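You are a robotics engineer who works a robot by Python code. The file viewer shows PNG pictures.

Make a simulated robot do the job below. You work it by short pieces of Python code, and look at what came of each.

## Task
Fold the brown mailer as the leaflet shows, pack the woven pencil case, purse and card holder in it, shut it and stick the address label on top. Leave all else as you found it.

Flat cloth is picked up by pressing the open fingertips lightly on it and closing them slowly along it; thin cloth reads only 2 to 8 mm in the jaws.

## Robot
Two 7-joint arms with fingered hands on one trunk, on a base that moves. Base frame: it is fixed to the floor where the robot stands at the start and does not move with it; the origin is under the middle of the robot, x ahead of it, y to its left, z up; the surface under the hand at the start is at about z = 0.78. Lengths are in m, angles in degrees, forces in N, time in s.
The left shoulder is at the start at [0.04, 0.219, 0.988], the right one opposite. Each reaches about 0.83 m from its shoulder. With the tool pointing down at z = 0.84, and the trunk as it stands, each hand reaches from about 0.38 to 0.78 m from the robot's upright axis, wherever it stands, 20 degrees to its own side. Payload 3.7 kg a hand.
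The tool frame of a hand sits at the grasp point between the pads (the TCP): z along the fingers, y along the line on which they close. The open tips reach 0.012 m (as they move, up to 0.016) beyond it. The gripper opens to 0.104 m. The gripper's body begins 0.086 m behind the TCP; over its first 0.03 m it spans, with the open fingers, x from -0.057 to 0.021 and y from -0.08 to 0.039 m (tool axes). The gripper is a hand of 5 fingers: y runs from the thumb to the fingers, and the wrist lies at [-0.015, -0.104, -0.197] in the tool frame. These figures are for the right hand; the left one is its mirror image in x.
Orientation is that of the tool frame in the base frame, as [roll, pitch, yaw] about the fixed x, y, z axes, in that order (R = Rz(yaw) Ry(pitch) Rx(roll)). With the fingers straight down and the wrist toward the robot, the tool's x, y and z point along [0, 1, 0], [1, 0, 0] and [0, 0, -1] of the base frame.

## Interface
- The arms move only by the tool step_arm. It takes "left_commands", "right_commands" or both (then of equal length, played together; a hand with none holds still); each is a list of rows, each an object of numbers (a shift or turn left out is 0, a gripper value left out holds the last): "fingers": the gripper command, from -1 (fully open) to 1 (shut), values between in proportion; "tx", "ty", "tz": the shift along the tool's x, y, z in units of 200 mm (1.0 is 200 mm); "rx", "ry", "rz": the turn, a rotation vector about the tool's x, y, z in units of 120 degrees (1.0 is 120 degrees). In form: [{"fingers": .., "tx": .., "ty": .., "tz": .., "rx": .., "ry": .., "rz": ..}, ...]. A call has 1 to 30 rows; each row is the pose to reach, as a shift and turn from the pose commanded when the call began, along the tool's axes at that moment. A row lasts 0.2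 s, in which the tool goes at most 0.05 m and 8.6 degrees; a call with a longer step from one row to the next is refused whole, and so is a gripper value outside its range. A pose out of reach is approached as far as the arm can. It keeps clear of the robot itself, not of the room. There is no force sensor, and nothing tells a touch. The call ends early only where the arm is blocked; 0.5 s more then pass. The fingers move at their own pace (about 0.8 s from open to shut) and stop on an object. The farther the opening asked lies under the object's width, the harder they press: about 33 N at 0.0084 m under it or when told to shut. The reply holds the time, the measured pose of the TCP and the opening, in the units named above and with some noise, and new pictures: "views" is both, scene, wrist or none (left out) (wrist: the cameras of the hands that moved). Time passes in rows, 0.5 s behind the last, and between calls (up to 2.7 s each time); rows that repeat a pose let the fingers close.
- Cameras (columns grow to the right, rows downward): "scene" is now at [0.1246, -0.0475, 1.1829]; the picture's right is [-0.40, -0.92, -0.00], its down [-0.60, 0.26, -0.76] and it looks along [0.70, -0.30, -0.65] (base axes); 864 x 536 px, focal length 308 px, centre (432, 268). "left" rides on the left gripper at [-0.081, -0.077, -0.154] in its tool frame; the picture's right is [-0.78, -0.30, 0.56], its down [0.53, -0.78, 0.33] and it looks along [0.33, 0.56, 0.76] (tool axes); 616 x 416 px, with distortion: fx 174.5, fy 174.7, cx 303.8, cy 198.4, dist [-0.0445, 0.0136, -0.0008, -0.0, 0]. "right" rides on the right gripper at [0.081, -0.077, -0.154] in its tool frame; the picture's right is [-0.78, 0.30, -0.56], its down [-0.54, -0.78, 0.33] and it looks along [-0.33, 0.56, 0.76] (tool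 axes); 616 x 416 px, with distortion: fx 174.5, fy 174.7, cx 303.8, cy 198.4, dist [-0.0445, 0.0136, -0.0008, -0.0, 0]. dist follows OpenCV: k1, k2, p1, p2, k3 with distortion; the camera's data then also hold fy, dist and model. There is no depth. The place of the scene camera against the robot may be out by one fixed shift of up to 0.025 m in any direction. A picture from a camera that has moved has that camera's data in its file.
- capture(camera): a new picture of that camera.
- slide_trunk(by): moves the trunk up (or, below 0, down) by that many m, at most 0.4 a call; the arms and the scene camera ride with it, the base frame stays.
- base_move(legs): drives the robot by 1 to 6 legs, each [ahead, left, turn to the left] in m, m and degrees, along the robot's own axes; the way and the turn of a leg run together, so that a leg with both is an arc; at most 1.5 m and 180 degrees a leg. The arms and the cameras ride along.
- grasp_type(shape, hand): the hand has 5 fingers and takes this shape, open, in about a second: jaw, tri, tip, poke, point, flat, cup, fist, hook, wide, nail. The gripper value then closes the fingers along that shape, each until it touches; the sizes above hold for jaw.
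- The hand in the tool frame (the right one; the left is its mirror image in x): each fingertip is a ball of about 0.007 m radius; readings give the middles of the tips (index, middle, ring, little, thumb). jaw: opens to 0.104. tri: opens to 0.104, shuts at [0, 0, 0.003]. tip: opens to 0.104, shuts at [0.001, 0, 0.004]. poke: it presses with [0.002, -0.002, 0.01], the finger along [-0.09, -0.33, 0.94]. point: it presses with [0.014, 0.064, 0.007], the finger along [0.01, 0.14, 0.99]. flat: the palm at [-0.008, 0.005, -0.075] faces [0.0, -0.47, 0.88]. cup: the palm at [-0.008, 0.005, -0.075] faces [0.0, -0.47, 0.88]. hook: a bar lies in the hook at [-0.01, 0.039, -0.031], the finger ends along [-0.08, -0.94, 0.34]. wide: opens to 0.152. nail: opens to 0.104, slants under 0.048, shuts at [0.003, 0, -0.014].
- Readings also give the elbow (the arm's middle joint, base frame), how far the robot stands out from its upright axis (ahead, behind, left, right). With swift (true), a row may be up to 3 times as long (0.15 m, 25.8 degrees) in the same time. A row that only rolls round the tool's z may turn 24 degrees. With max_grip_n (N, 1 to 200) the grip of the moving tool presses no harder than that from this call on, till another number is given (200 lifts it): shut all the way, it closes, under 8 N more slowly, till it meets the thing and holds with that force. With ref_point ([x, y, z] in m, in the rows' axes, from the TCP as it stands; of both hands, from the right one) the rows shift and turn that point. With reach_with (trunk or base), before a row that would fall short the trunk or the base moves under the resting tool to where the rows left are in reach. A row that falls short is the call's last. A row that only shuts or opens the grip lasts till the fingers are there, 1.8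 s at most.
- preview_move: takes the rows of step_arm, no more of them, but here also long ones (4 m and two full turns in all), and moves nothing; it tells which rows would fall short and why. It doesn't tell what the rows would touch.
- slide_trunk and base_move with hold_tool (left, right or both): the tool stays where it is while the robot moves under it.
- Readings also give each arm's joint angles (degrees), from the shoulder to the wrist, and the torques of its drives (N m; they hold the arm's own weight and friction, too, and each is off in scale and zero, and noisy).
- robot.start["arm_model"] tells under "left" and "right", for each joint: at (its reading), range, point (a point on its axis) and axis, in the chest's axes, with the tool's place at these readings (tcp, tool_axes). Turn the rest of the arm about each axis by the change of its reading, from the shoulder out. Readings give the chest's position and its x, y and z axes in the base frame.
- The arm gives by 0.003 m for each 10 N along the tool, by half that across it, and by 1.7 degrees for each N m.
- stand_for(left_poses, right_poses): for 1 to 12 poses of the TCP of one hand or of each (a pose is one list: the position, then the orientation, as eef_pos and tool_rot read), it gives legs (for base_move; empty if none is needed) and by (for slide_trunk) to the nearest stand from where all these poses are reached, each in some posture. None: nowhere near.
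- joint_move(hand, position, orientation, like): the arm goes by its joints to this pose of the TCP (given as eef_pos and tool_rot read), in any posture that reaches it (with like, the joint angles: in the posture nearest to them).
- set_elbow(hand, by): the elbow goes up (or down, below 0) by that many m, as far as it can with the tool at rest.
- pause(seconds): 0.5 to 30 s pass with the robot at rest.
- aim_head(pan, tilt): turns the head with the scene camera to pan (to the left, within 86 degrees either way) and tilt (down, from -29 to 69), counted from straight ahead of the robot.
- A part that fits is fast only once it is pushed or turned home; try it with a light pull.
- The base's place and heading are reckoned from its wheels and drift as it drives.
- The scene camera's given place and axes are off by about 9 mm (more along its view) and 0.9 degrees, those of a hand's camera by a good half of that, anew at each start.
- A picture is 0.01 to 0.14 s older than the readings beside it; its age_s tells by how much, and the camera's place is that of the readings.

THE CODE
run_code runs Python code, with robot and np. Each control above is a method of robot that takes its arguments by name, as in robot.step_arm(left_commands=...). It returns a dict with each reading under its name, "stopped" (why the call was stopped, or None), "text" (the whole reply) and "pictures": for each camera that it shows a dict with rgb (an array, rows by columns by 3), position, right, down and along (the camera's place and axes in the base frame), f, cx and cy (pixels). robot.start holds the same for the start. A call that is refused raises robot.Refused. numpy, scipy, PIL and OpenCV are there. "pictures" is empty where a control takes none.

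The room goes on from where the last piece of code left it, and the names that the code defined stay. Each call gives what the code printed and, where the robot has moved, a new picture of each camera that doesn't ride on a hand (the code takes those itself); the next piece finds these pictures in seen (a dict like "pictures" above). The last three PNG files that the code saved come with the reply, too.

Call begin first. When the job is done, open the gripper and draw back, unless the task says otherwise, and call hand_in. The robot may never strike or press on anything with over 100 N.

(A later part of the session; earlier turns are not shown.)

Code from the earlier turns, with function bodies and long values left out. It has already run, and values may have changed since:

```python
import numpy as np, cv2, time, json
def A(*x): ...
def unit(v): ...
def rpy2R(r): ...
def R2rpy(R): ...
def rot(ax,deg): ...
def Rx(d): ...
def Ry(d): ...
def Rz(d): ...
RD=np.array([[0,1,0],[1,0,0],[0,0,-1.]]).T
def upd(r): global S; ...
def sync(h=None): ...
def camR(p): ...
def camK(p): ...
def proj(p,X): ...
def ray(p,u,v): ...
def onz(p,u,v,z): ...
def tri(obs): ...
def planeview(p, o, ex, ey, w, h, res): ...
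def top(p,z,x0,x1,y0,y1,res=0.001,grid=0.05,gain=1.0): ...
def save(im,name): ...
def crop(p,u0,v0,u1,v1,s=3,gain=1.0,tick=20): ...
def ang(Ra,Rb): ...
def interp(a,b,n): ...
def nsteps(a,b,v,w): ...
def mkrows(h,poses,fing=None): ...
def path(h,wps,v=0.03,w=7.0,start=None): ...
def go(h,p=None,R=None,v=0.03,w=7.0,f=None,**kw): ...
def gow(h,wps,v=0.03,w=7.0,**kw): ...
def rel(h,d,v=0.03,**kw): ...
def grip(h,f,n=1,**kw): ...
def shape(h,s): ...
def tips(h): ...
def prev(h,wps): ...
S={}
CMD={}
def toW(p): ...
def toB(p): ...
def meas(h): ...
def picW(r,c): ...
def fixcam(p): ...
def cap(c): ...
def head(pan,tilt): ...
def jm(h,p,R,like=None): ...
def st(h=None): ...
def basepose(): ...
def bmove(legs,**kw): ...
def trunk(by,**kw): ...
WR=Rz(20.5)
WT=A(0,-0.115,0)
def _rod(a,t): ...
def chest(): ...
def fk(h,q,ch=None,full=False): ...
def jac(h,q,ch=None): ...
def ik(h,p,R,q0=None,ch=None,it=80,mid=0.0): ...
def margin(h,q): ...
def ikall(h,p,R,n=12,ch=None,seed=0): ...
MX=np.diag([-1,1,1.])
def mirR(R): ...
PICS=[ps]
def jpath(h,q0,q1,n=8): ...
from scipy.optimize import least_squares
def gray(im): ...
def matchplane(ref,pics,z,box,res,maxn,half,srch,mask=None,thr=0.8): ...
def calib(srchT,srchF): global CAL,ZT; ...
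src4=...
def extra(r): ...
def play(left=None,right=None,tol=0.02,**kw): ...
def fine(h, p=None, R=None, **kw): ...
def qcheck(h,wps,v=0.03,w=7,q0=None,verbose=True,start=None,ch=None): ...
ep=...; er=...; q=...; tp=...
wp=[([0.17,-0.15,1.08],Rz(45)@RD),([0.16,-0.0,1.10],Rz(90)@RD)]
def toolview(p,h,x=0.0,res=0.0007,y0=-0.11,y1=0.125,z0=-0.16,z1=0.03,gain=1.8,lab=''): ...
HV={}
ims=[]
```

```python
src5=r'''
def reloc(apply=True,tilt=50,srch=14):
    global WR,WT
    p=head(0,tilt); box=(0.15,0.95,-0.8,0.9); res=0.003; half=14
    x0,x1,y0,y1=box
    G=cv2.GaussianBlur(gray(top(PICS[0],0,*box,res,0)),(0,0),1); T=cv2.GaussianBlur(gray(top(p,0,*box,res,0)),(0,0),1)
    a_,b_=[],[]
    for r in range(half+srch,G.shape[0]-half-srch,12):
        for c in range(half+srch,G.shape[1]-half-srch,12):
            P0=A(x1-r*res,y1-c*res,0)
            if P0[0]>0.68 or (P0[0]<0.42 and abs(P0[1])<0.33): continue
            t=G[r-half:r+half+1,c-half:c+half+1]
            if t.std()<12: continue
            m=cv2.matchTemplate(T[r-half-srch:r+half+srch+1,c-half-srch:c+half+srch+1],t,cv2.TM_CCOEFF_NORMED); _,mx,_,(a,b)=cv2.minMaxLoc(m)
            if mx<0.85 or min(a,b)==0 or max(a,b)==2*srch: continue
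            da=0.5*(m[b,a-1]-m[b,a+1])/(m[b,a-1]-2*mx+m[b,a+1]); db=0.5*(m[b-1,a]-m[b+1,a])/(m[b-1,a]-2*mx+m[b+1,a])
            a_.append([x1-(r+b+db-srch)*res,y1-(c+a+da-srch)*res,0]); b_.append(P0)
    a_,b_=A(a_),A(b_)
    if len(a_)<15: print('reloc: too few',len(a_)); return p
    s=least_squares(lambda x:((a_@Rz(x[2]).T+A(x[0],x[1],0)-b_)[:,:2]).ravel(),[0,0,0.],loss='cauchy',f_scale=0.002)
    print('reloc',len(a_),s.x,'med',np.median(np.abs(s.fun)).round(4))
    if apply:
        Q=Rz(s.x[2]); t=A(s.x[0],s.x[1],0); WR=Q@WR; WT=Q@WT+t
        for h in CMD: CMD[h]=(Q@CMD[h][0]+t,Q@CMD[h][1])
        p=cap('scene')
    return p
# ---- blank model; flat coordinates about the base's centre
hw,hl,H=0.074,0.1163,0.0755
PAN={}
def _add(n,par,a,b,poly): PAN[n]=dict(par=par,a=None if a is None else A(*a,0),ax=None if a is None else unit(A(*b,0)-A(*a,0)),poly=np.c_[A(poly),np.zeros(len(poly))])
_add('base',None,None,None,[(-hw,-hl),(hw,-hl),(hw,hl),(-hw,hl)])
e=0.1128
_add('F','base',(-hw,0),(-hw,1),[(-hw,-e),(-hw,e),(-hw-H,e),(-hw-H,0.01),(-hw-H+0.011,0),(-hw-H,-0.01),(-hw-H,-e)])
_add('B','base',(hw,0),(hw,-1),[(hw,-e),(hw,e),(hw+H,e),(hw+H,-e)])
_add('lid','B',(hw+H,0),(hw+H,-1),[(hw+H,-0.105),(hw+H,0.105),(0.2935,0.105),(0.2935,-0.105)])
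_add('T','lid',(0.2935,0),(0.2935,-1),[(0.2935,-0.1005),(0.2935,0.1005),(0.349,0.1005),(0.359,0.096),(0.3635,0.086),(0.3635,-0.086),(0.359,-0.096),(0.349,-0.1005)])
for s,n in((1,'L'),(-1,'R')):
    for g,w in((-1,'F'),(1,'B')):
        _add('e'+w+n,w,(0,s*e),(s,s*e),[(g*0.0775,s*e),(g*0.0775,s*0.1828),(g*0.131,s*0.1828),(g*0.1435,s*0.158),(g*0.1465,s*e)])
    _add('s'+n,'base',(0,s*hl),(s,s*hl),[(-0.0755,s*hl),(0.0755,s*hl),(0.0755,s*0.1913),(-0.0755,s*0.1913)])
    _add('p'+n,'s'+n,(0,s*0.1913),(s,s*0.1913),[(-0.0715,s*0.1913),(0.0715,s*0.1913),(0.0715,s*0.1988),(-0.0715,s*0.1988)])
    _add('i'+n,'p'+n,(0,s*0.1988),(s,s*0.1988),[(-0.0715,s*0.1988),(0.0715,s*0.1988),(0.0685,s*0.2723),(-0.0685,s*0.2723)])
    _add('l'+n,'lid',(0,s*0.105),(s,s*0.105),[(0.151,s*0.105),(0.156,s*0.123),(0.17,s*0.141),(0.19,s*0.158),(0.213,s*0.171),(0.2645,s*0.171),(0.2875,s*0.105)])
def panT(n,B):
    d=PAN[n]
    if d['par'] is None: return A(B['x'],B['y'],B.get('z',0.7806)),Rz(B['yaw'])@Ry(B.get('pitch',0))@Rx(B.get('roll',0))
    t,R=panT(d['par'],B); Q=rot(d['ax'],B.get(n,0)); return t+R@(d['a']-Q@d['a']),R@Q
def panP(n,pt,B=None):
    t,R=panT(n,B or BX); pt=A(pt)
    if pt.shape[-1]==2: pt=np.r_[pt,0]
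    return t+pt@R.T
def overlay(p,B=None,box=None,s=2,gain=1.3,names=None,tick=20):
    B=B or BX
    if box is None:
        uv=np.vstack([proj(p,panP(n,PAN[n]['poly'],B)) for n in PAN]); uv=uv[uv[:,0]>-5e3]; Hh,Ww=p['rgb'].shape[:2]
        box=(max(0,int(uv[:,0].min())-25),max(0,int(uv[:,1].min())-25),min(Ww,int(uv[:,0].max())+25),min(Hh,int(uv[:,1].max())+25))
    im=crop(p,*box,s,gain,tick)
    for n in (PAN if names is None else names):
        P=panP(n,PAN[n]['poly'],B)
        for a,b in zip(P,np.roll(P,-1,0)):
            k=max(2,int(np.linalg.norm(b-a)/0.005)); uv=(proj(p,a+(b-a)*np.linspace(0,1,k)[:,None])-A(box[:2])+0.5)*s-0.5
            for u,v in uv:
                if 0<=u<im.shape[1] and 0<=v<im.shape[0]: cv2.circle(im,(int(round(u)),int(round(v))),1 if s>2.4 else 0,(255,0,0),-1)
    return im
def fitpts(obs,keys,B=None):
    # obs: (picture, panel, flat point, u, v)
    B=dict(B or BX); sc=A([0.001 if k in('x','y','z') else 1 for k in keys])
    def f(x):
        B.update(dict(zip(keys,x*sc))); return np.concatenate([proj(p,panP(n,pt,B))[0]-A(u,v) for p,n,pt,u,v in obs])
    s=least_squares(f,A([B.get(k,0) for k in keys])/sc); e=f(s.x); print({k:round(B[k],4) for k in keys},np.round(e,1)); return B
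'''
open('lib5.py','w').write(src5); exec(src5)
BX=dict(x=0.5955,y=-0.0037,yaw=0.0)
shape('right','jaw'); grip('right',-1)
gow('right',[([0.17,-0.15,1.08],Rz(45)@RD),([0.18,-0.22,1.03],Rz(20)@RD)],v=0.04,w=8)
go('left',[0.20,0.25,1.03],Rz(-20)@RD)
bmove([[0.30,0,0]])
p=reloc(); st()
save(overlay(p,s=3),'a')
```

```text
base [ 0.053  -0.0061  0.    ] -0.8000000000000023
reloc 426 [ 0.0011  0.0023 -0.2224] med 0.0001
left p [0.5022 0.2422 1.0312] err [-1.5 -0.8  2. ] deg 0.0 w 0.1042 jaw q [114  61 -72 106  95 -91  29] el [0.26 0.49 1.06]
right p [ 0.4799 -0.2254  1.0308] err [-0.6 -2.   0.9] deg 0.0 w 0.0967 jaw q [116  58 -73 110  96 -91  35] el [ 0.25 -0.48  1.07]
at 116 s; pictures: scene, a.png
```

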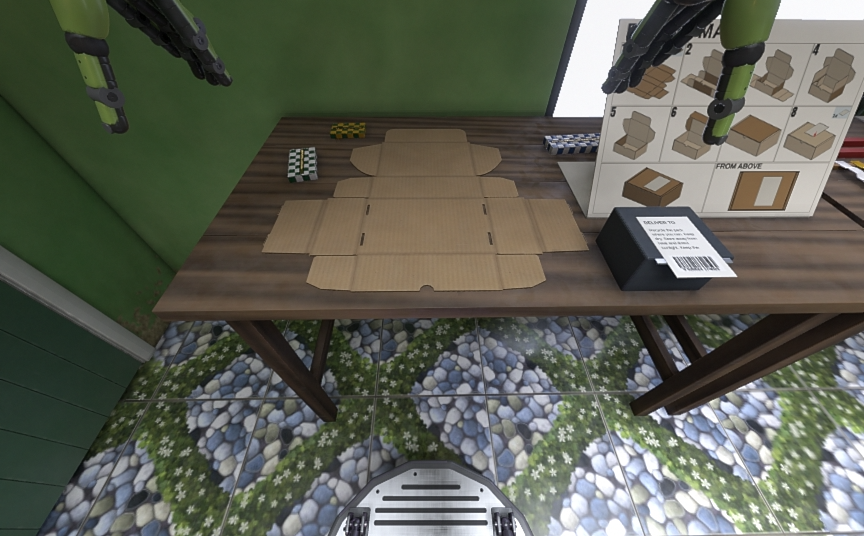

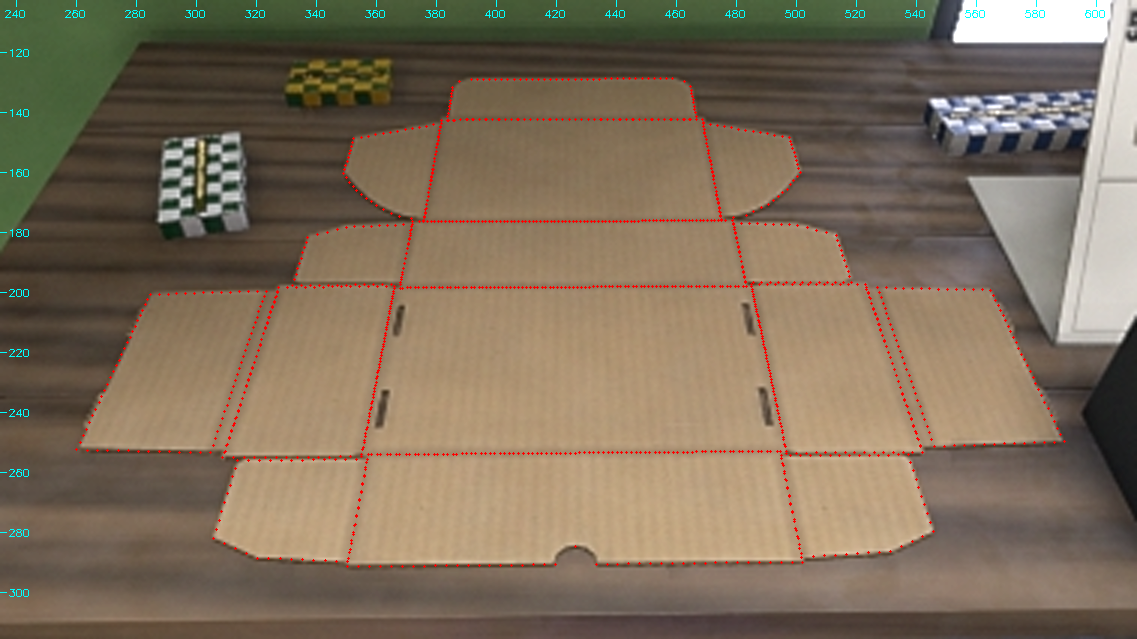

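```python
def onplane(p,u,v,o,n):
    d=ray(p,u,v); c=A(p['position']); return c+d*((A(o)-c)@A(n))/(d@A(n))
print('leaf TL',onplane(p,620,20,[0,-0.298,0],[0,1,0]),'BR',onz(p,819,217,0.78),'BL',onz(p,587,217,0.78))
print('disp FLb',onz(p,622,291,0.78),'FRb',onz(p,701,291,0.78),'BLb',onz(p,596,241,0.78),'BLt',onplane(p,613,207,[0,-0.294,0],[0,1,0]),'FLt',onplane(p,654,258,[0,-0.294,0],[0,1,0]))
print(S['right_fingertips'])
src6=r'''
def tipsfor(sh,f):
    a=(1-f)/2  # 1 open, 0 shut
    cur=[[-0.009,-0.004,-0.0467],[-0.0256,-0.0077,-0.0551],[-0.0353,-0.0076,-0.062]]
    if sh in('jaw','wide'):
        w=(0.104 if sh=='jaw' else 0.152)*a; y=w/2+0.0068; dz=-max(0,w-0.104)/0.048*0.017
        return A([[0.006,y,0.004+dz],[-0.011,y,0.004+dz],[-0.027,y+0.001,dz],[-0.043,y,-0.012-0.007*min(1,w/0.104)**2+dz],[0,-y,0.003+dz]])
    if sh=='tip': y=0.052*a+0.0068; return A([[0,y,0.003]]+cur+[[0,-y,0.003]])
    if sh=='nail': y=0.052*a+0.0068; z=-0.015 if a<0.47 else 0.001; return A([[0.001,y,z]]+cur+[[0.001,-y,z]])
    if sh=='poke': return A([[0.001,0.002,0.004],[-0.009,-0.003,-0.041],[-0.025,-0.007,-0.052],[-0.038,-0.007,-0.057],[0.012,0.001,-0.038]])
    if sh=='point': return A([[0.0144,0.0648,0],[-0.009,-0.008,-0.052],[-0.026,-0.01,-0.057],[-0.0375,-0.01,-0.061],[0.019,0.033,-0.027]])
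    if sh=='flat': return A([[0.0124,0.0939,-0.0215],[-0.0107,0.0983,-0.0121],[-0.0324,0.0892,-0.0154],[-0.0551,0.0664,-0.0273],[0.043,0.0554,-0.0474]])
MCP=A([[0.008,0.030,-0.076],[-0.011,0.030,-0.079],[-0.028,0.026,-0.08],[-0.045,0.018,-0.083],[0.006,-0.033,-0.088]])
def handpts(h,p,R,sh='jaw',f=-1,q=None,arm=True):
    T=tipsfor(sh,f); C=[]
    for i in range(5):
        m,t=MCP[i],T[i]; d=np.linalg.norm(t-m); l1,l2=((0.049,0.040),(0.05,0.048),(0.05,0.046),(0.045,0.04),(0.046,0.056))[i]
        if sh in('tip','nail','poke','point') and 0<i<4: k=m+A(0,0.0 if sh!='poke' else 0.004,0.048); k2=A(m[0],0.0,-0.029); C+=[(m,k,0.008,'f%d'%i),(k,k2,0.008,'f%d'%i),(k2,t,0.007,'f%d'%i)]
        else:
            u=(t-m)/d; n=unit(np.cross(u,[1,0,0]))*(1 if i<4 else -1); a=min(l1,(l1*l1-l2*l2+d*d)/(2*d)); k=m+u*a+n*np.sqrt(max(0,l1*l1-a*a))*(0.7 if i<4 else 0.6)
            C+=[(m,k,0.008 if i<4 else 0.013,'f%d'%i),(k,t,0.007 if i<4 else 0.008,'f%d'%i)]
        if i<4: C.append((m,A(-0.015+0.5*(m[0]+0.018),-0.05,-0.122),0.014,'palm'))
    C+=[(A(-0.015,-0.078,-0.147),A(-0.015,-0.104,-0.197),0.04,'wrist'),(A(0.07,-0.085,-0.168),A(0.083,-0.085,-0.168),0.028,'cam')]
    P=[];r=[];N=[]; M=MX if h=='left' else np.eye(3)
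    for a,b,rad,nm in C:
        k=max(2,int(np.linalg.norm(b-a)/(rad*0.6))+1); P.append(p+(a+(b-a)*np.linspace(0,1,k)[:,None])@M@R.T); r+=[rad]*k; N+=[nm]*k
    if q is not None:
        J=fk(h,q,full=True)[2]
        for a,b,rad,nm in((J[5],J[3],0.05,'fore'),(J[3],J[1],0.06,'upper')):
            P.append(a+(b-a)*np.linspace(0,1,12)[:,None]); r+=[rad]*12; N+=[nm]*12
    return np.vstack(P),A(r),N
def polydist(P,poly):
    # distance of points (in the panel's frame) from a flat polygon
    a=poly[:,:2]; b=np.roll(a,-1,0); d=b-a; w=P[:,None,:2]-a
    t=np.clip((w*d).sum(2)/(d*d).sum(1),0,1); e=np.linalg.norm(w-t[:,:,None]*d,axis=2).min(1)
    cr=((a[:,1]>P[:,None,1])!=(b[:,1]>P[:,None,1]))&(P[:,None,0]<a[:,0]+(P[:,None,1]-a[:,1])*d[:,0]/np.where(d[:,1]==0,1e-9,d[:,1]))
    e[cr.sum(1)%2==1]=0
    return np.hypot(e,P[:,2])
def boxdist(P,lo,hi): return np.linalg.norm(np.maximum(0,np.maximum(A(lo)-P,P-A(hi))),axis=1)
LEAFO=A(0.61,-0.298,0.78); LEAFU=unit([0.075,0,0.275]); LEAFH=0.29
OBJ={'disp':([0.40,-0.425,0.78],[0.565,-0.293,0.865]),'foot':([0.61,-0.68,0.77],[0.80,-0.298,0.785]),'purse':([0.72,0.22,0.78],[0.84,0.30,0.815]),'card':([0.905,0.14,0.78],[0.965,0.23,0.805]),'pencil':([0.82,-0.48,0.78],[0.89,-0.285,0.815])}
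def clear(hp,B=None,other=None,lim=0.01,skip=()):
    P,r,N=hp; out={}
    def put(n,d):
        d=d-r; i=int(np.argmin(d))
        if d[i]<lim and n not in skip: out[n]=(N[i],round(float(d[i])*1000))
    put('table',boxdist(P,[0.414,-2,0.745],[1.03,0.38,0.7795]))
    for n,(lo,hi) in OBJ.items(): put(n,boxdist(P,lo,hi))
    L=(P-LEAFO)@np.array([LEAFU,[0,-1,0],np.cross(LEAFU,[0,-1,0])]).T; put('leaflet',boxdist(L,[0,0,-0.003],[LEAFH,0.385,0.003]))
    put('wall',1.04-P[:,0])
    if B is not None:
        for n in PAN:
            t,R=panT(n,B); put(n,polydist((P-t)@R,PAN[n]['poly'])-0.001)
    if other is not None:
        D=np.linalg.norm(P[:,None]-other[0][None],axis=2)-r[:,None]-other[1][None]; i,j=np.unravel_index(D.argmin(),D.shape)
        if D[i,j]<lim+0.025: out['other']=(N[i],other[2][j],round(float(D[i,j])*1000))
    return out
FG={'left':-1,'right':-1}
def curpts(h): return handpts(h,*CMD[h],S[h+'_shape'],FG[h],q=S[h+'_joint angles'])
def oth(h): return 'left' if h=='right' else 'right'
def chk(h,wps,B='cur',sh=None,f=None,other='cur',v=0.015,w=7,lim=0.008,skip=(),start=None,q0=None):
    q=A(S[h+'_joint angles'] if q0 is None else q0); cur=start or CMD[h]; sh=sh or S[h+'_shape']; f=FG[h] if f is None else f
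    if isinstance(B,str): B=BX
    if isinstance(other,str): other=curpts(oth(h))
    for wp in wps:
        seg=path(h,[wp[:2]],v,w,start=cur); mm=999; ee=0; W={}
        if len(wp)>2: f=wp[2]
        for s in seg:
            q,ep,er,P=ik(h,s[0],s[1],q,it=40,mid=0.2); mm=min(mm,margin(h,q)); ee=max(ee,ep+er*0.003)
            for k,x in clear(handpts(h,s[0],s[1],sh,f,q),B,other,lim,skip).items():
                if k not in W or x[-1]<W[k][-1]: W[k]=x
        cur=seg[-1]
        print(h[0],np.round(cur[0],3),'m%d'%mm,('IKERR %.3f %s'%(ee,np.round(q)) if ee>0.002 else ''),' '.join('%s:%s'%(k,'/'.join(map(str,x))) for k,x in W.items()))
    return q
def grip(h,f,n=1,**kw):
    FG[h]=f; return play(**{h:[CMD[h][:2]+(f,)]*n},**kw)
def shape(h,s):
    FG[h]=-1; r=upd(robot.grasp_type(shape=s,hand=h)); ex=extra(r)
    if ex or r['stopped']: print(ex,r['stopped'])
    return r
def drawhand(p,h,im,box,s,hp=None):
    P,r,N=hp or curpts(h); uv=(proj(p,P)-A(box[:2])+0.5)*s; z=(P-p['position'])@p['along']
    for (u,v),rr,zz in zip(uv,r,z):
        if zz>0.03 and abs(u)<3000 and abs(v)<3000: cv2.circle(im,(int(u),int(v)),int(rr/zz*p['f']*s),(0,200,255),1)
    return im
def tl(h,v): return A(v)*(A(-1,1,1) if h=='left' else 1)
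def at(h,pt,R,off): return A(pt)-R@tl(h,off)   # TCP that puts the tool point off (given for the right hand) at pt
def force(h,tau0):
    q=S[h+'_joint angles']; J=jac(h,q)[2]; dt=A(S[h+'_joint torques'])-tau0
    return -np.linalg.lstsq(J[:3,:4].T,dt[:4],rcond=None)[0]
'''
open('lib6.py','w').write(src6); exec(src6)
pp=HV[('jaw',-1)]; box=(300,90,640,420); im=crop(pp,*box,2,1.5,0)
drawhand(pp,'right',im,box,2,handpts('right',*pp['hands']['right'][:2],'jaw',-1)); 
pp=HV[('poke',None)]; im2=crop(pp,*box,2,1.5,0)
drawhand(pp,'right',im2,box,2,handpts('right',*pp['hands']['right'][:2],'poke',-1)); save(np.hstack([im,im2]),'a')
```

```text
leaf TL [ 0.7531 -0.298   1.0421] BR [ 0.6068 -0.7369  0.78  ] BL [ 0.6111 -0.3018  0.78  ]
disp FLb [ 0.442  -0.2958  0.78  ] FRb [ 0.4405 -0.4148  0.78  ] BLb [ 0.5481 -0.2955  0.78  ] BLt [ 0.5514 -0.294   0.8504] FLt [ 0.4339 -0.294   0.8622]
[[0.005, 0.0585, 0.0029], [-0.0114, 0.06, 0.0039], [-0.0273, 0.0602, -0.0004], [-0.0431, 0.0554, -0.0191], [-0.0004, -0.0592, 0.002]]
at 116 s; pictures: a.png
```

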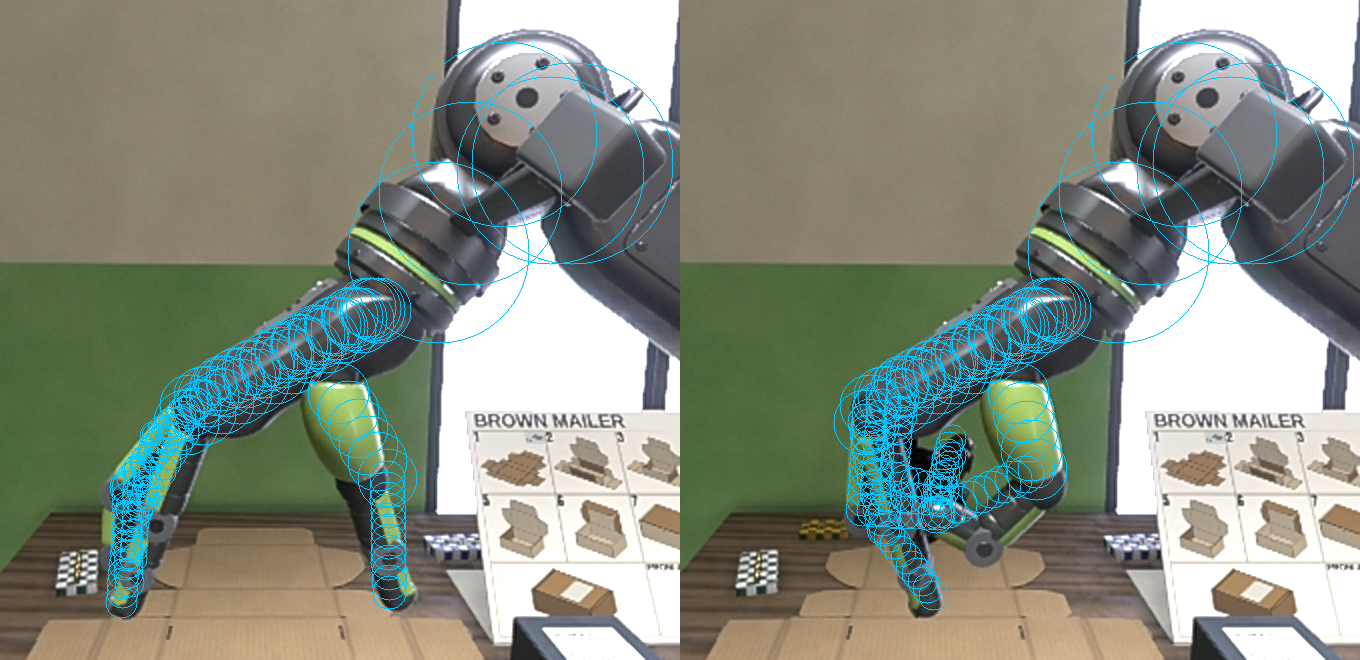

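```python
LEAFU=unit([0.143,0,0.262]); LEAFH=0.30
src6=src6.replace('LEAFU=unit([0.075,0,0.275]); LEAFH=0.29','LEAFU=unit([0.143,0,0.262]); LEAFH=0.30').replace('[LEAFH,0.385,0.003]','[LEAFH,0.44,0.003]').replace("(0.7 if i<4 else 0.6)","((0.4 if i==0 else 0.7) if i<4 else 0.6)"); exec(src6); open('lib6.py','w').write(src6)
RLh=Rz(-90)@RD@Rx(1.0)
print('thumb/mid z',(RLh@A(0,-0.0585,0.0014))[2],(RLh@A(0.0116,0.0588,0.0044))[2])
RLh=Rz(-90)@RD@Rx(-1.0)
print('thumb/mid z',(RLh@A(0,-0.0585,0.0014))[2],(RLh@A(0.0116,0.0588,0.0044))[2])
wp=[([0.615,0.03,0.90],RLh),([0.615,0.03,0.803],RLh)]
chk('left',wp)
gow('left',wp); fine('left'); st('left')
tau0=A(S['left_joint torques'])
for z in np.arange(0.799,0.7885,-0.001):
    go('left',[0.615,0.03,z]); T=A(S['left_fingertips'])
    F=force('left',tau0)
    print('%.4f'%z,np.round((meas('left')[0]-CMD['left'][0])*1000,1),np.round(F,1),'tipz',np.round(tips('left')[:,2],4),S['left_grip_width'])
    if F[2]>9: break
```

```text
thumb/mid z -0.00037882099663786233 -0.0054255313572003925
thumb/mid z -0.002420752549800033 -0.0033731283601758514
l [0.615 0.03  0.9  ] m28  
l [0.615 0.03  0.803] m31  
left p [0.6154 0.0298 0.8026] err [ 0.4 -0.2 -0.4] deg 0.2 w 0.1042 jaw q [ 82  23 -73  66 106 -74 -50] el [0.4  0.32 0.96]
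0.7990 [ 1.  -0.5 -1.8] [ 3.4 -2.1 -0.7] tipz [0.7954 0.7937 0.7977 0.817  0.7949] 0.1042
0.7980 [2.1 1.  0. ] [-1.4  1.2  0.5] tipz [0.7961 0.7945 0.7984 0.8178 0.7958] 0.1042
0.7970 [ 1.  -0.1 -0.3] [ 1.2 -0.2  0. ] tipz [0.7949 0.7933 0.7972 0.8166 0.7944] 0.1042
0.7960 [ 3.2  0.5 -1.3] [ 2.7 -1.8 -1. ] tipz [0.7929 0.7913 0.7952 0.8146 0.7924] 0.1042
0.7950 [ 3.   0.5 -1.5] [ 4.4 -2.5 -1.3] tipz [0.7917 0.7901 0.794  0.8134 0.7912] 0.1042
0.7940 [ 1.7  1.1 -0.4] [-0.   0.5  0.3] tipz [0.7919 0.7903 0.7942 0.8136 0.7912] 0.1042
0.7930 [ 1.6 -0.  -0.4] [-1.   1.3  4.1] tipz [0.7909 0.7893 0.7933 0.8126 0.7904] 0.1036
0.7920 [ 1.6 -0.   0.5] [ 3.6 -1.7  2.6] tipz [0.791  0.7894 0.7934 0.8127 0.7901] 0.1036
0.7910 [ 1.5 -0.1  1.3] [ 3.9 -1.5  4.6] tipz [0.7909 0.7893 0.7934 0.8127 0.7898] 0.1036
0.7900 [ 1.5 -0.1  2.1] [ 3.8 -1.4  5.6] tipz [0.7909 0.7893 0.7934 0.8127 0.7894] 0.1036
0.7890 [ 1.8 -0.4  3.4] [1.4 1.4 8.1] tipz [0.7913 0.7892 0.7938 0.8131 0.7895] 0.1041
at 128 s; pictures: scene
```

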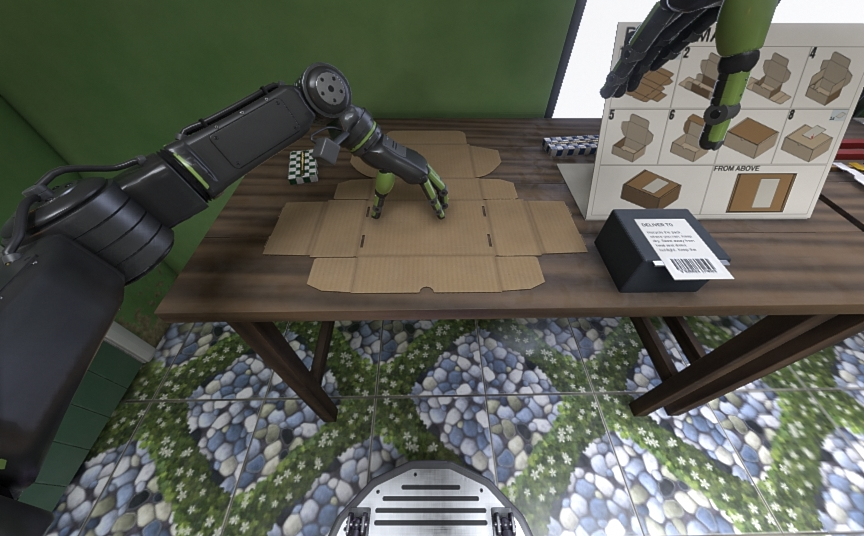

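```python
shape('right','nail'); grip('right',0.15,2); print(S['right_fingertips'],S['right_grip_width'])
Rn=Rz(10)@Ry(-4)@RD
th=A(S['right_fingertips'][4])
pn=at('right',[0.430,-0.065,0.80],Rn,th)
wp=[(pn+A(0,0,0.08),Rn),(pn,Rn)]
chk('right',wp)
gow('right',wp); fine('right'); st('right')
def touch(h,d,step=0.001,nmax=25,thr=0.0018,verbose=True):
    d=unit(d); p0=CMD[h][0].copy(); e0=(meas(h)[0]-p0)@d; L=[]
    for k in range(1,nmax+1):
        go(h,p0+d*step*k); e=(meas(h)[0]-CMD[h][0])@d-e0; L.append(round(-e*1000,1))
        if -e>thr and len(L)>1 and L[-2]>thr*300: break
    if verbose: print('touch lag',L,'at',meas(h)[0]); print(tips(h)[[0,1,4]])
    return meas(h)[0]
touch('right',[0,0,-1],0.0012)
a=cap('right'); b=cap('left')
save(np.hstack([crop(a,200,140,420,340,3),crop(b,396,140,616,340,3)]),'a')
```

```text
[[0.0009, 0.0286, -0.0136], [-0.0087, -0.0034, -0.0471], [-0.0249, -0.0068, -0.0545], [-0.0355, -0.0087, -0.062], [0.0011, -0.0302, -0.0148]] 0.0441
r [ 0.461 -0.061  0.867] m13  
r [ 0.461 -0.061  0.787] m11  
right p [ 0.4619 -0.0602  0.787 ] err [ 1.   0.4 -0.3] deg 0.2 w 0.044 nail q [ 92  34 -95 132  47 -85  91] el [ 0.36 -0.39  1.  ]
touch lag [np.float64(1.1), np.float64(0.1), np.float64(1.5), np.float64(1.0), np.float64(1.1), np.float64(2.2)] at [ 0.4614 -0.0608  0.782 ]
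[[ 0.4884 -0.0551  0.7976]
 [ 0.4563 -0.0706  0.8287]
 [ 0.4306 -0.0652  0.7946]]
at 141 s; pictures: scene, a.png
```

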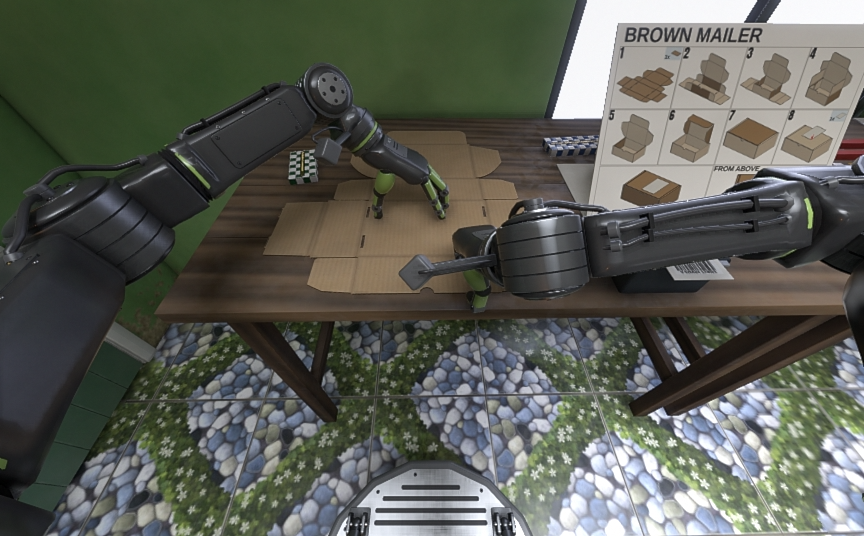

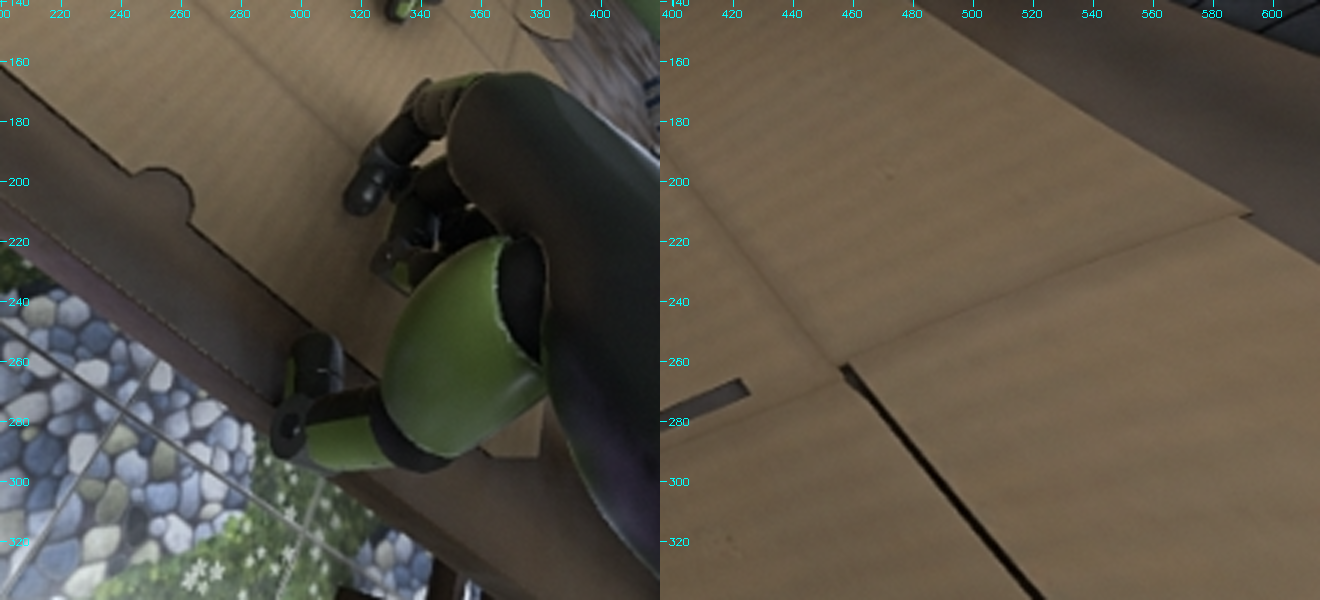

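```python
def touch(h,d,step=0.0012,nmax=20,thr=0.0028,verbose=True):
    d=unit(d); p0=CMD[h][0].copy(); e0=(meas(h)[0]-p0)@d; L=[]; tau0=A(S[h+'_joint torques']); T0=A(S[h+'_fingertips'])
    for k in range(1,nmax+1):
        go(h,p0+d*step*k); e=(meas(h)[0]-CMD[h][0])@d-e0; df=np.abs(A(S[h+'_fingertips'])-T0).max()
        L.append('%.1f/%.0fN/%.1f'%(-e*1000,-force(h,tau0)@d,df*1000))
        if -e>thr or df>0.004: break
    if verbose: print('lag/force/finger',' '.join(L),'at',meas(h)[0]); print('tips',tips(h)[0],tips(h)[1],tips(h)[4])
    return meas(h)[0]
touch('right',[0,0,-1],thr=0.002,nmax=9)
```

```text
lag/force/finger -1.3/2N/0.0 -0.1/1N/0.0 -0.4/1N/0.0 -1.3/2N/0.0 -1.6/1N/0.0 -0.5/5N/0.0 0.6/8N/0.0 2.3/10N/1.3 at [ 0.4616 -0.0593  0.7747]
tips [ 0.4886 -0.0536  0.7903] [ 0.4565 -0.069   0.8214] [ 0.432  -0.0636  0.7882]
at 147 s; pictures: scene
```

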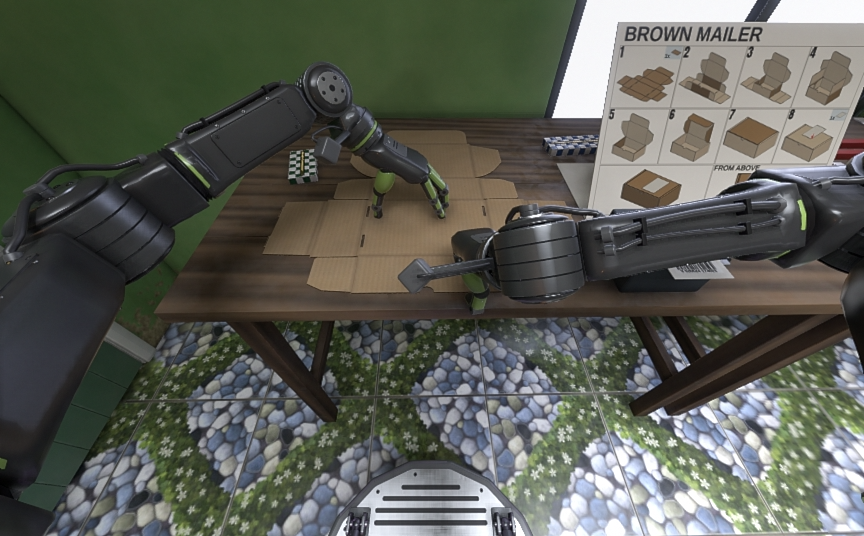

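```python
th=A(S['right_fingertips'][4]); 
Rn=Rz(10)@Ry(-8)@RD
go('right',at('right',[0.432,-0.064,0.7885],Rn,th),Rn)
go('right',at('right',[0.432,-0.064,0.7868],Rn,th),Rn); print(tips('right')[[0,4]])
for k in range(6):
    rel('right',[0.003,0,0]); print(np.round((meas('right')[0]-CMD['right'][0])*1000,1),tips('right')[4],S['right_grip_width'])
a=cap('right'); b=cap('left')
save(overlay(a,box=(160,110,400,320),s=4),'a')
```

```text
[[ 0.489  -0.0546  0.7949]
 [ 0.4319 -0.0645  0.7877]]
[0.8 2.5 1.5] [ 0.4343 -0.0614  0.7881] 0.0442
[0.4 0.4 0.9] [ 0.4369 -0.0635  0.7875] 0.0443
[ 0.3 -0.6  2.1] [ 0.4397 -0.0645  0.7887] 0.0442
[-2.3  0.1  2.3] [ 0.4401 -0.0636  0.7891] 0.0452
[ 0.3 -0.6  2.5] [ 0.4465 -0.0652  0.789 ] 0.0441
[-2.5  1.8  2.3] [ 0.4467 -0.0628  0.7888] 0.0439
at 154 s; pictures: scene, a.png
```

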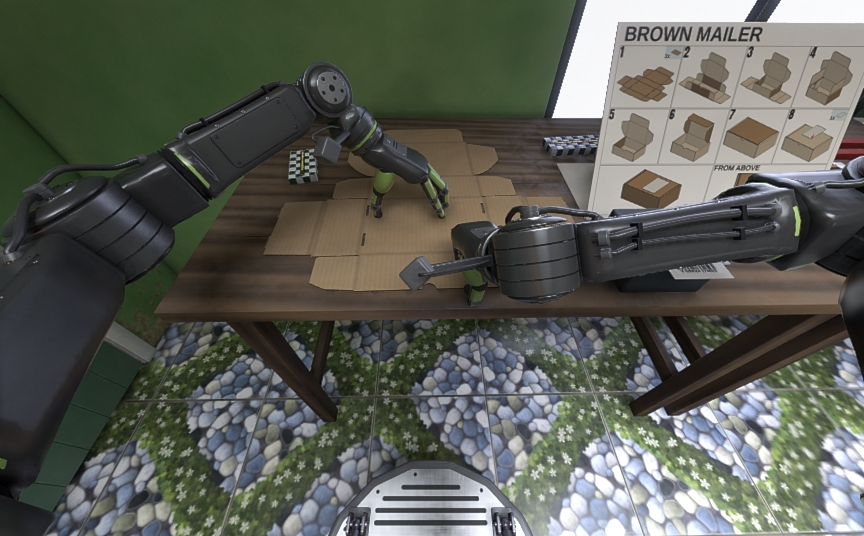

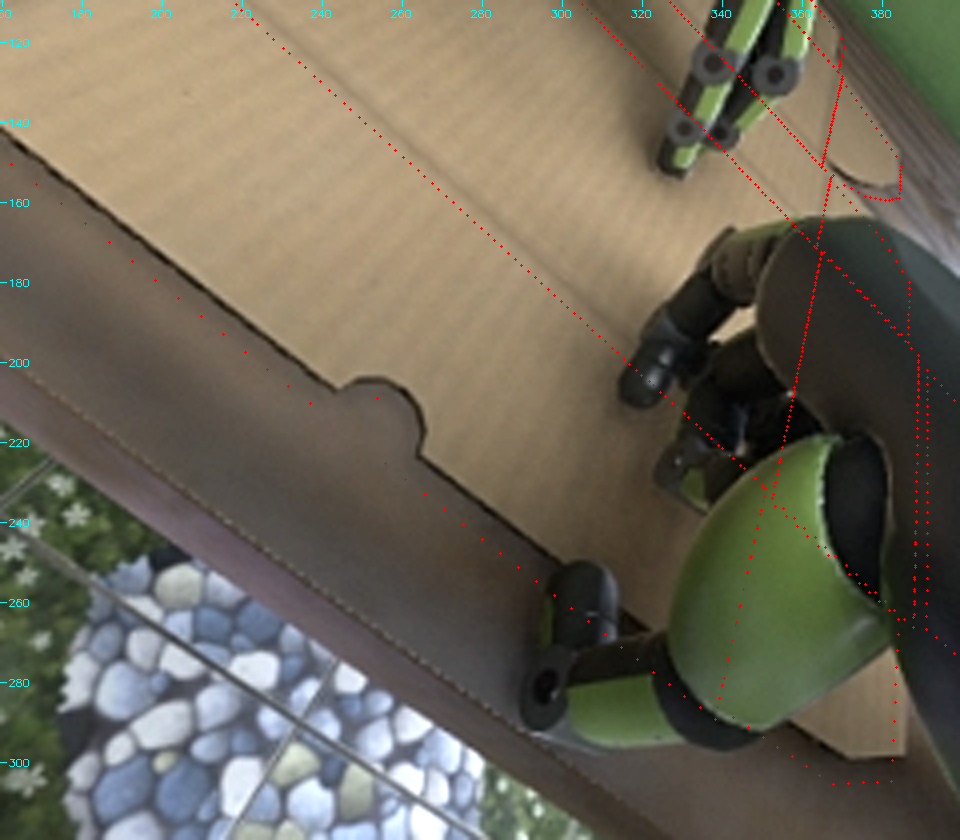

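```python
src7=r'''
def _iscrease(n,a,b,B):
    m=(a+b)/2; d=unit(b-a)
    for k,v in PAN.items():
        if v['par'] is None or not(k==n or v['par']==n): continue
        if np.linalg.norm(np.cross(m-v['a'],v['ax']))<1e-4 and np.linalg.norm(np.cross(d,v['ax']))<1e-3: return k
    return None
def visible(p,X,B,own,hands=True):
    o=A(p['position']); vis=np.ones(len(X),bool); D=X-o
    for n in PAN:
        t,R=panT(n,B); oo=(o-t)@R; dd=D@R; s=-oo[2]/np.where(np.abs(dd[:,2])<1e-9,1e-9,dd[:,2]); Q=oo+dd*s[:,None]
        hit=(s>0)&((1-s)*np.linalg.norm(D,axis=1)>0.006)&(polydist(Q,PAN[n]['poly'])<1e-6)
        vis&=~hit
    if hands:
        for h,(P,r,N) in p.get('hp',{}).items():
            L=np.linalg.norm(D,axis=1); U=D/L[:,None]; W=P-o; s=U@W.T; d2=(W*W).sum(1)[None]-s*s
            k=np.array([not(h==p['cam'] and n=='cam') for n in N])
            vis&=~((s>0.02)&(s<L[:,None])&(d2<(r*1.1+0.001)**2)&k).any(1)
    return vis
def snap(c):
    p=cap(c); p['hp']={h:handpts(h,*meas(h),S[h+'_shape'],FG[h],q=S[h+'_joint angles']) for h in('left','right')}; return p
def edgefit(pics,keys,B=None,names=None,rng=(10,6,3,2),quiet=False):
    B=dict(B or BX); sc=A([0.001 if k in('x','y','z') else 1 for k in keys]); smp=[]
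    for n in (names or PAN):
        P=PAN[n]['poly']
        for a,b in zip(P,np.roll(P,-1,0)):
            L=np.linalg.norm(b-a); c=_iscrease(n,a,b,B)
            if L<0.012 or (c and abs(B.get(c,0))<35): continue
            k=max(2,int(L/0.006))
            for t in (np.arange(k)+0.5)/k: smp.append((n,a+(b-a)*t,unit(b-a)))
    nm=np.array([s[0] for s in smp]); PT=A([s[1] for s in smp]); DT=A([s[2] for s in smp])
    def W(B,PT):
        X=np.zeros_like(PT)
        for n in set(nm): X[nm==n]=panP(n,PT[nm==n],B)
        return X
    IM=[cv2.GaussianBlur(np.log(p['rgb'].astype(np.float32)+15),(0,0),0.8) for p in pics]
    for R_ in rng:
        X=W(B,PT); X2=W(B,PT+DT*0.002); ob=[]
        for p,im in zip(pics,IM):
            uv=proj(p,X); t=proj(p,X2)-uv; t/=np.linalg.norm(t,axis=1)[:,None]+1e-9; nn=np.c_[-t[:,1],t[:,0]]
            ok=visible(p,X,B,nm)&(uv[:,0]>5)&(uv[:,1]>5)&(uv[:,0]<im.shape[1]-5)&(uv[:,1]<im.shape[0]-5)
            ss=np.arange(-R_-0.5,R_+0.51,0.25); V=0
            for off in(-1.5,0,1.5):
                G=(uv[:,None]+t[:,None]*off+nn[:,None]*ss[None,:,None]).astype(np.float32); V=V+cv2.remap(im,G[...,0],G[...,1],cv2.INTER_LINEAR)/3
            g=np.linalg.norm(V[:,4:]-V[:,:-4],axis=2); s2=ss[2:-2]; j=(g*np.exp(-0.5*(s2/(R_*1.0))**2)).argmax(1); gm=g[np.arange(len(g)),j]
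            ok&=gm>0.04
            ob.append((p,ok,(uv+nn*s2[j][:,None])[ok],nn[ok],np.minimum(1,gm[ok]/0.15)))
        x0=A([B.get(k,0) for k in keys])/sc
        def f(x):
            B.update(dict(zip(keys,map(float,x*sc)))); X=W(B,PT)
            return np.concatenate([((proj(p,X[ok])-tg)*nn).sum(1)*w for p,ok,tg,nn,w in ob if ok.any()]+[(x-x0)*0.05])
        s=least_squares(f,x0,loss='cauchy',f_scale=max(0.5,R_/5),diff_step=None,max_nfev=12); e=f(s.x)
    if not quiet: print('fit',{k:round(B[k],4 if k in 'xyz' else 1) for k in keys},'n',len(e),'med %.2f'%np.median(np.abs(e)))
    return B
'''
open('lib7.py','w').write(src7); exec(src7)
rel('right',[-0.008,0,0.003]); rel('right',[0,-0.02,0.08]); go('right',[0.48,-0.20,0.97],Rz(20)@RD)
shape('right','jaw')
p=snap('scene'); BX=edgefit([p],['x','y','yaw']); st()
```

```text
fit {'x': 0.6025, 'y': -0.0038, 'yaw': 1.4} n 381 med 0.25
left p [0.6176 0.031  0.793 ] err [2.6 1.  4. ] deg 0.4 w 0.0929 jaw q [ 81  23 -73  65 105 -73 -51] el [0.4  0.31 0.95]
right p [ 0.4798 -0.1999  0.9686] err [-0.2  0.1 -1.4] deg 0.3 w 0.1003 jaw q [110  59 -77 120  89 -83  43] el [ 0.25 -0.49  1.06]
at 161 s; pictures: scene
```

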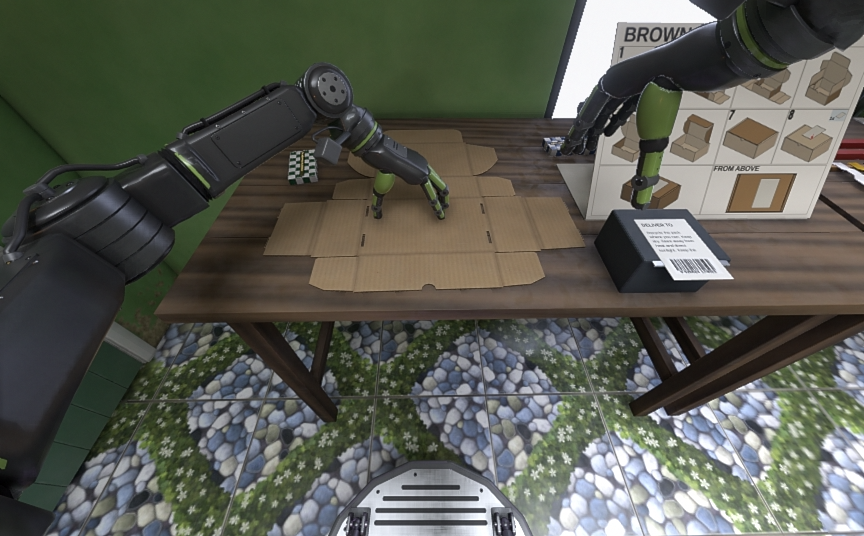

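```python
print(S['left_fingertips'])
go('left',CMD['left'][0]+A(-0.088,0.03,0.0005),Rz(-1.4)@CMD['left'][1],v=0.01)
print(S['left_fingertips']); st('left')
rel('left',[0,0,0.05],v=0.02)
p=snap('scene'); BX=edgefit([p],['x','y','yaw'],dict(BX,x=BX['x']-0.078,y=BX['y']+0.03,yaw=0),rng=(16,10,6,3,2))
save(overlay(p,s=2),'a')
```

```text
[[-0.0053, 0.0578, 0.0027], [0.011, 0.0587, 0.0034], [0.0281, 0.0602, 0.0005], [0.0427, 0.0576, -0.0188], [-0.0013, -0.0568, 0.0006]]
[[-0.0053, 0.0578, 0.0027], [0.0103, 0.057, 0.0044], [0.0281, 0.0602, 0.0005], [0.0427, 0.0576, -0.0188], [0.0003, -0.0533, 0.0016]]
left p [0.5302 0.06   0.7922] err [3.2 0.  2.7] deg 1.0 w 0.0924 jaw q [ 77  38 -73  94 104 -68 -40] el [0.36 0.39 0.94]
fit {'x': 0.5181, 'y': 0.0057, 'yaw': 2.7} n 231 med 0.38
at 167 s; pictures: scene, a.png
```

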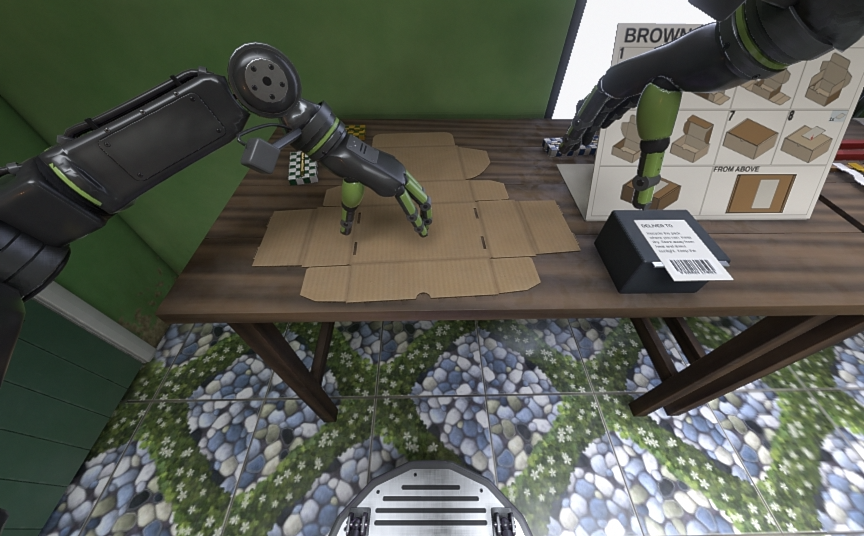

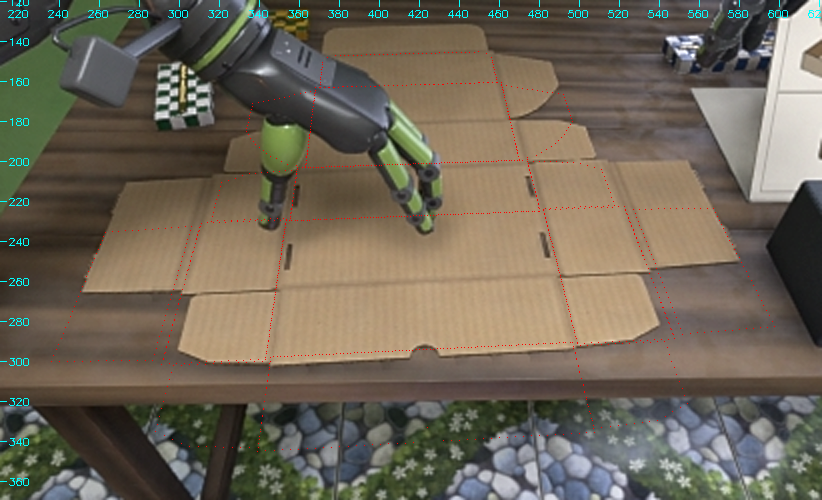

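```python
BX=fitpts([(p,'base',(-hw-H,0.1128),346,301.5),(p,'base',(-0.0685,-0.2723),579,249),(p,'base',(-0.0685,0.2723),252,265)],['x','y','yaw'])
BX=edgefit([p],['x','y','yaw'],rng=(4,3,2))
grip('left',-1); grip('right',-1)
W={}
for h,s in(('left',1),('right',-1)):
    R=Rz(-s*15)@Ry(-8)@RD@Rx(0)
    print(np.round((R@tl(h,[[0.0055,0.058,0.0028],[-0.011,0.0595,0.0044],[0,-0.0586,0.002]]).T).T,4))
    R=Rz(-s*15)@Ry(8)@RD
    c=panP('base',(0.072+0.02,s*0.225)); c[2]=0.7875
    p1=at(h,c,R,[-0.011,0.0595,0.0044]); W[h]=[(p1+A(0,0,0.10),R),(p1+A(0,0,0.01),R),(p1,R),(p1+A(-0.08,0,0),R)]
    chk(h,W[h],other=None)
```

```text
{'x': np.float64(0.5891), 'y': np.float64(0.0095), 'yaw': np.float64(3.1678)} [-0.  -0.5  1.1 -0.4 -1.  -0. ]
fit {'x': 0.5871, 'y': 0.009, 'yaw': 3.0} n 355 med 0.25
[[ 0.0544 -0.0203  0.0053]
 [ 0.0604 -0.0048  0.0039]
 [-0.0558  0.0149 -0.0101]]
l [0.608 0.243 0.9  ] m35  
l [0.608 0.243 0.81 ] m36  
l [0.608 0.243 0.8  ] m43  table:f0/1
l [0.528 0.243 0.8  ] m29  table:f0/1 pL:f0/5 iL:f0/-1
[[ 0.0544  0.0203  0.0053]
 [ 0.0604  0.0048  0.0039]
 [-0.0558 -0.0149 -0.0101]]
r [ 0.632 -0.215  0.9  ] m26  
r [ 0.632 -0.215  0.81 ] m37  
r [ 0.632 -0.215  0.8  ] m43  table:f0/1
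r [ 0.552 -0.215  0.8  ] m35  table:f0/1 pR:f0/1 iR:f0/-1 sR:f0/7
at 167 s; pictures: scene
```

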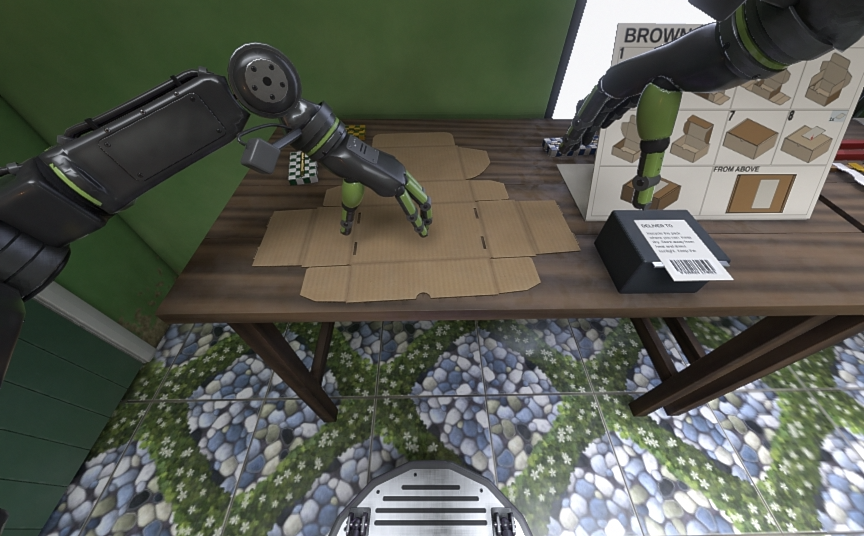

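```python
def both(wl,wr,v=0.03,w=7,**kw):
    L=[];Rr=[]; cl,cr=CMD['left'],CMD['right']
    for a,b in zip(wl,wr):
        a=(A(a[0]),a[1]); b=(A(b[0]),b[1]); n=max(nsteps(cl,a,v,w),nsteps(cr,b,v,w)); L+=interp(cl,a,n); Rr+=interp(cr,b,n); cl,cr=a,b
    return play(left=L,right=Rr,**kw)
both(W['left'][:2],W['right'][:2]); sync(); both(W['left'][1:2],W['right'][1:2])
dz=A(0,0,-0.0012)
both([(W['left'][2][0]+dz,W['left'][2][1])],[(W['right'][2][0]+dz,W['right'][2][1])],v=0.005)
print(tips('left')[:2],tips('right')[:2])
E={}
for h in W:
    q=W[h][2][0]+dz; t=q+W[h][2][1]@tl(h,[-0.011,0.0595,0.0044]); E[h]=(q+A(0.593-t[0],0.005,0),W[h][2][1])
both([E['left']],[E['right']],v=0.008)
print(tips('left')[:2],tips('right')[:2])
both([(E['left'][0]+A(0.006,0,0.01),E['left'][1]),(E['left'][0]+A(0.006,0.02,0.12),E['left'][1])],[(E['right'][0]+A(0.006,0,0.01),E['right'][1]),(E['right'][0]+A(0.006,0,0.12),E['right'][1])])
```

```text
[[0.6599 0.2233 0.79  ]
 [0.6648 0.2385 0.7883]] [[ 0.6851 -0.1934  0.7878]
 [ 0.6907 -0.2108  0.7885]]
[[0.586  0.2266 0.7895]
 [0.5916 0.2438 0.7884]] [[ 0.5897 -0.1897  0.7891]
 [ 0.5953 -0.2056  0.7883]]
at 177 s; pictures: scene
```

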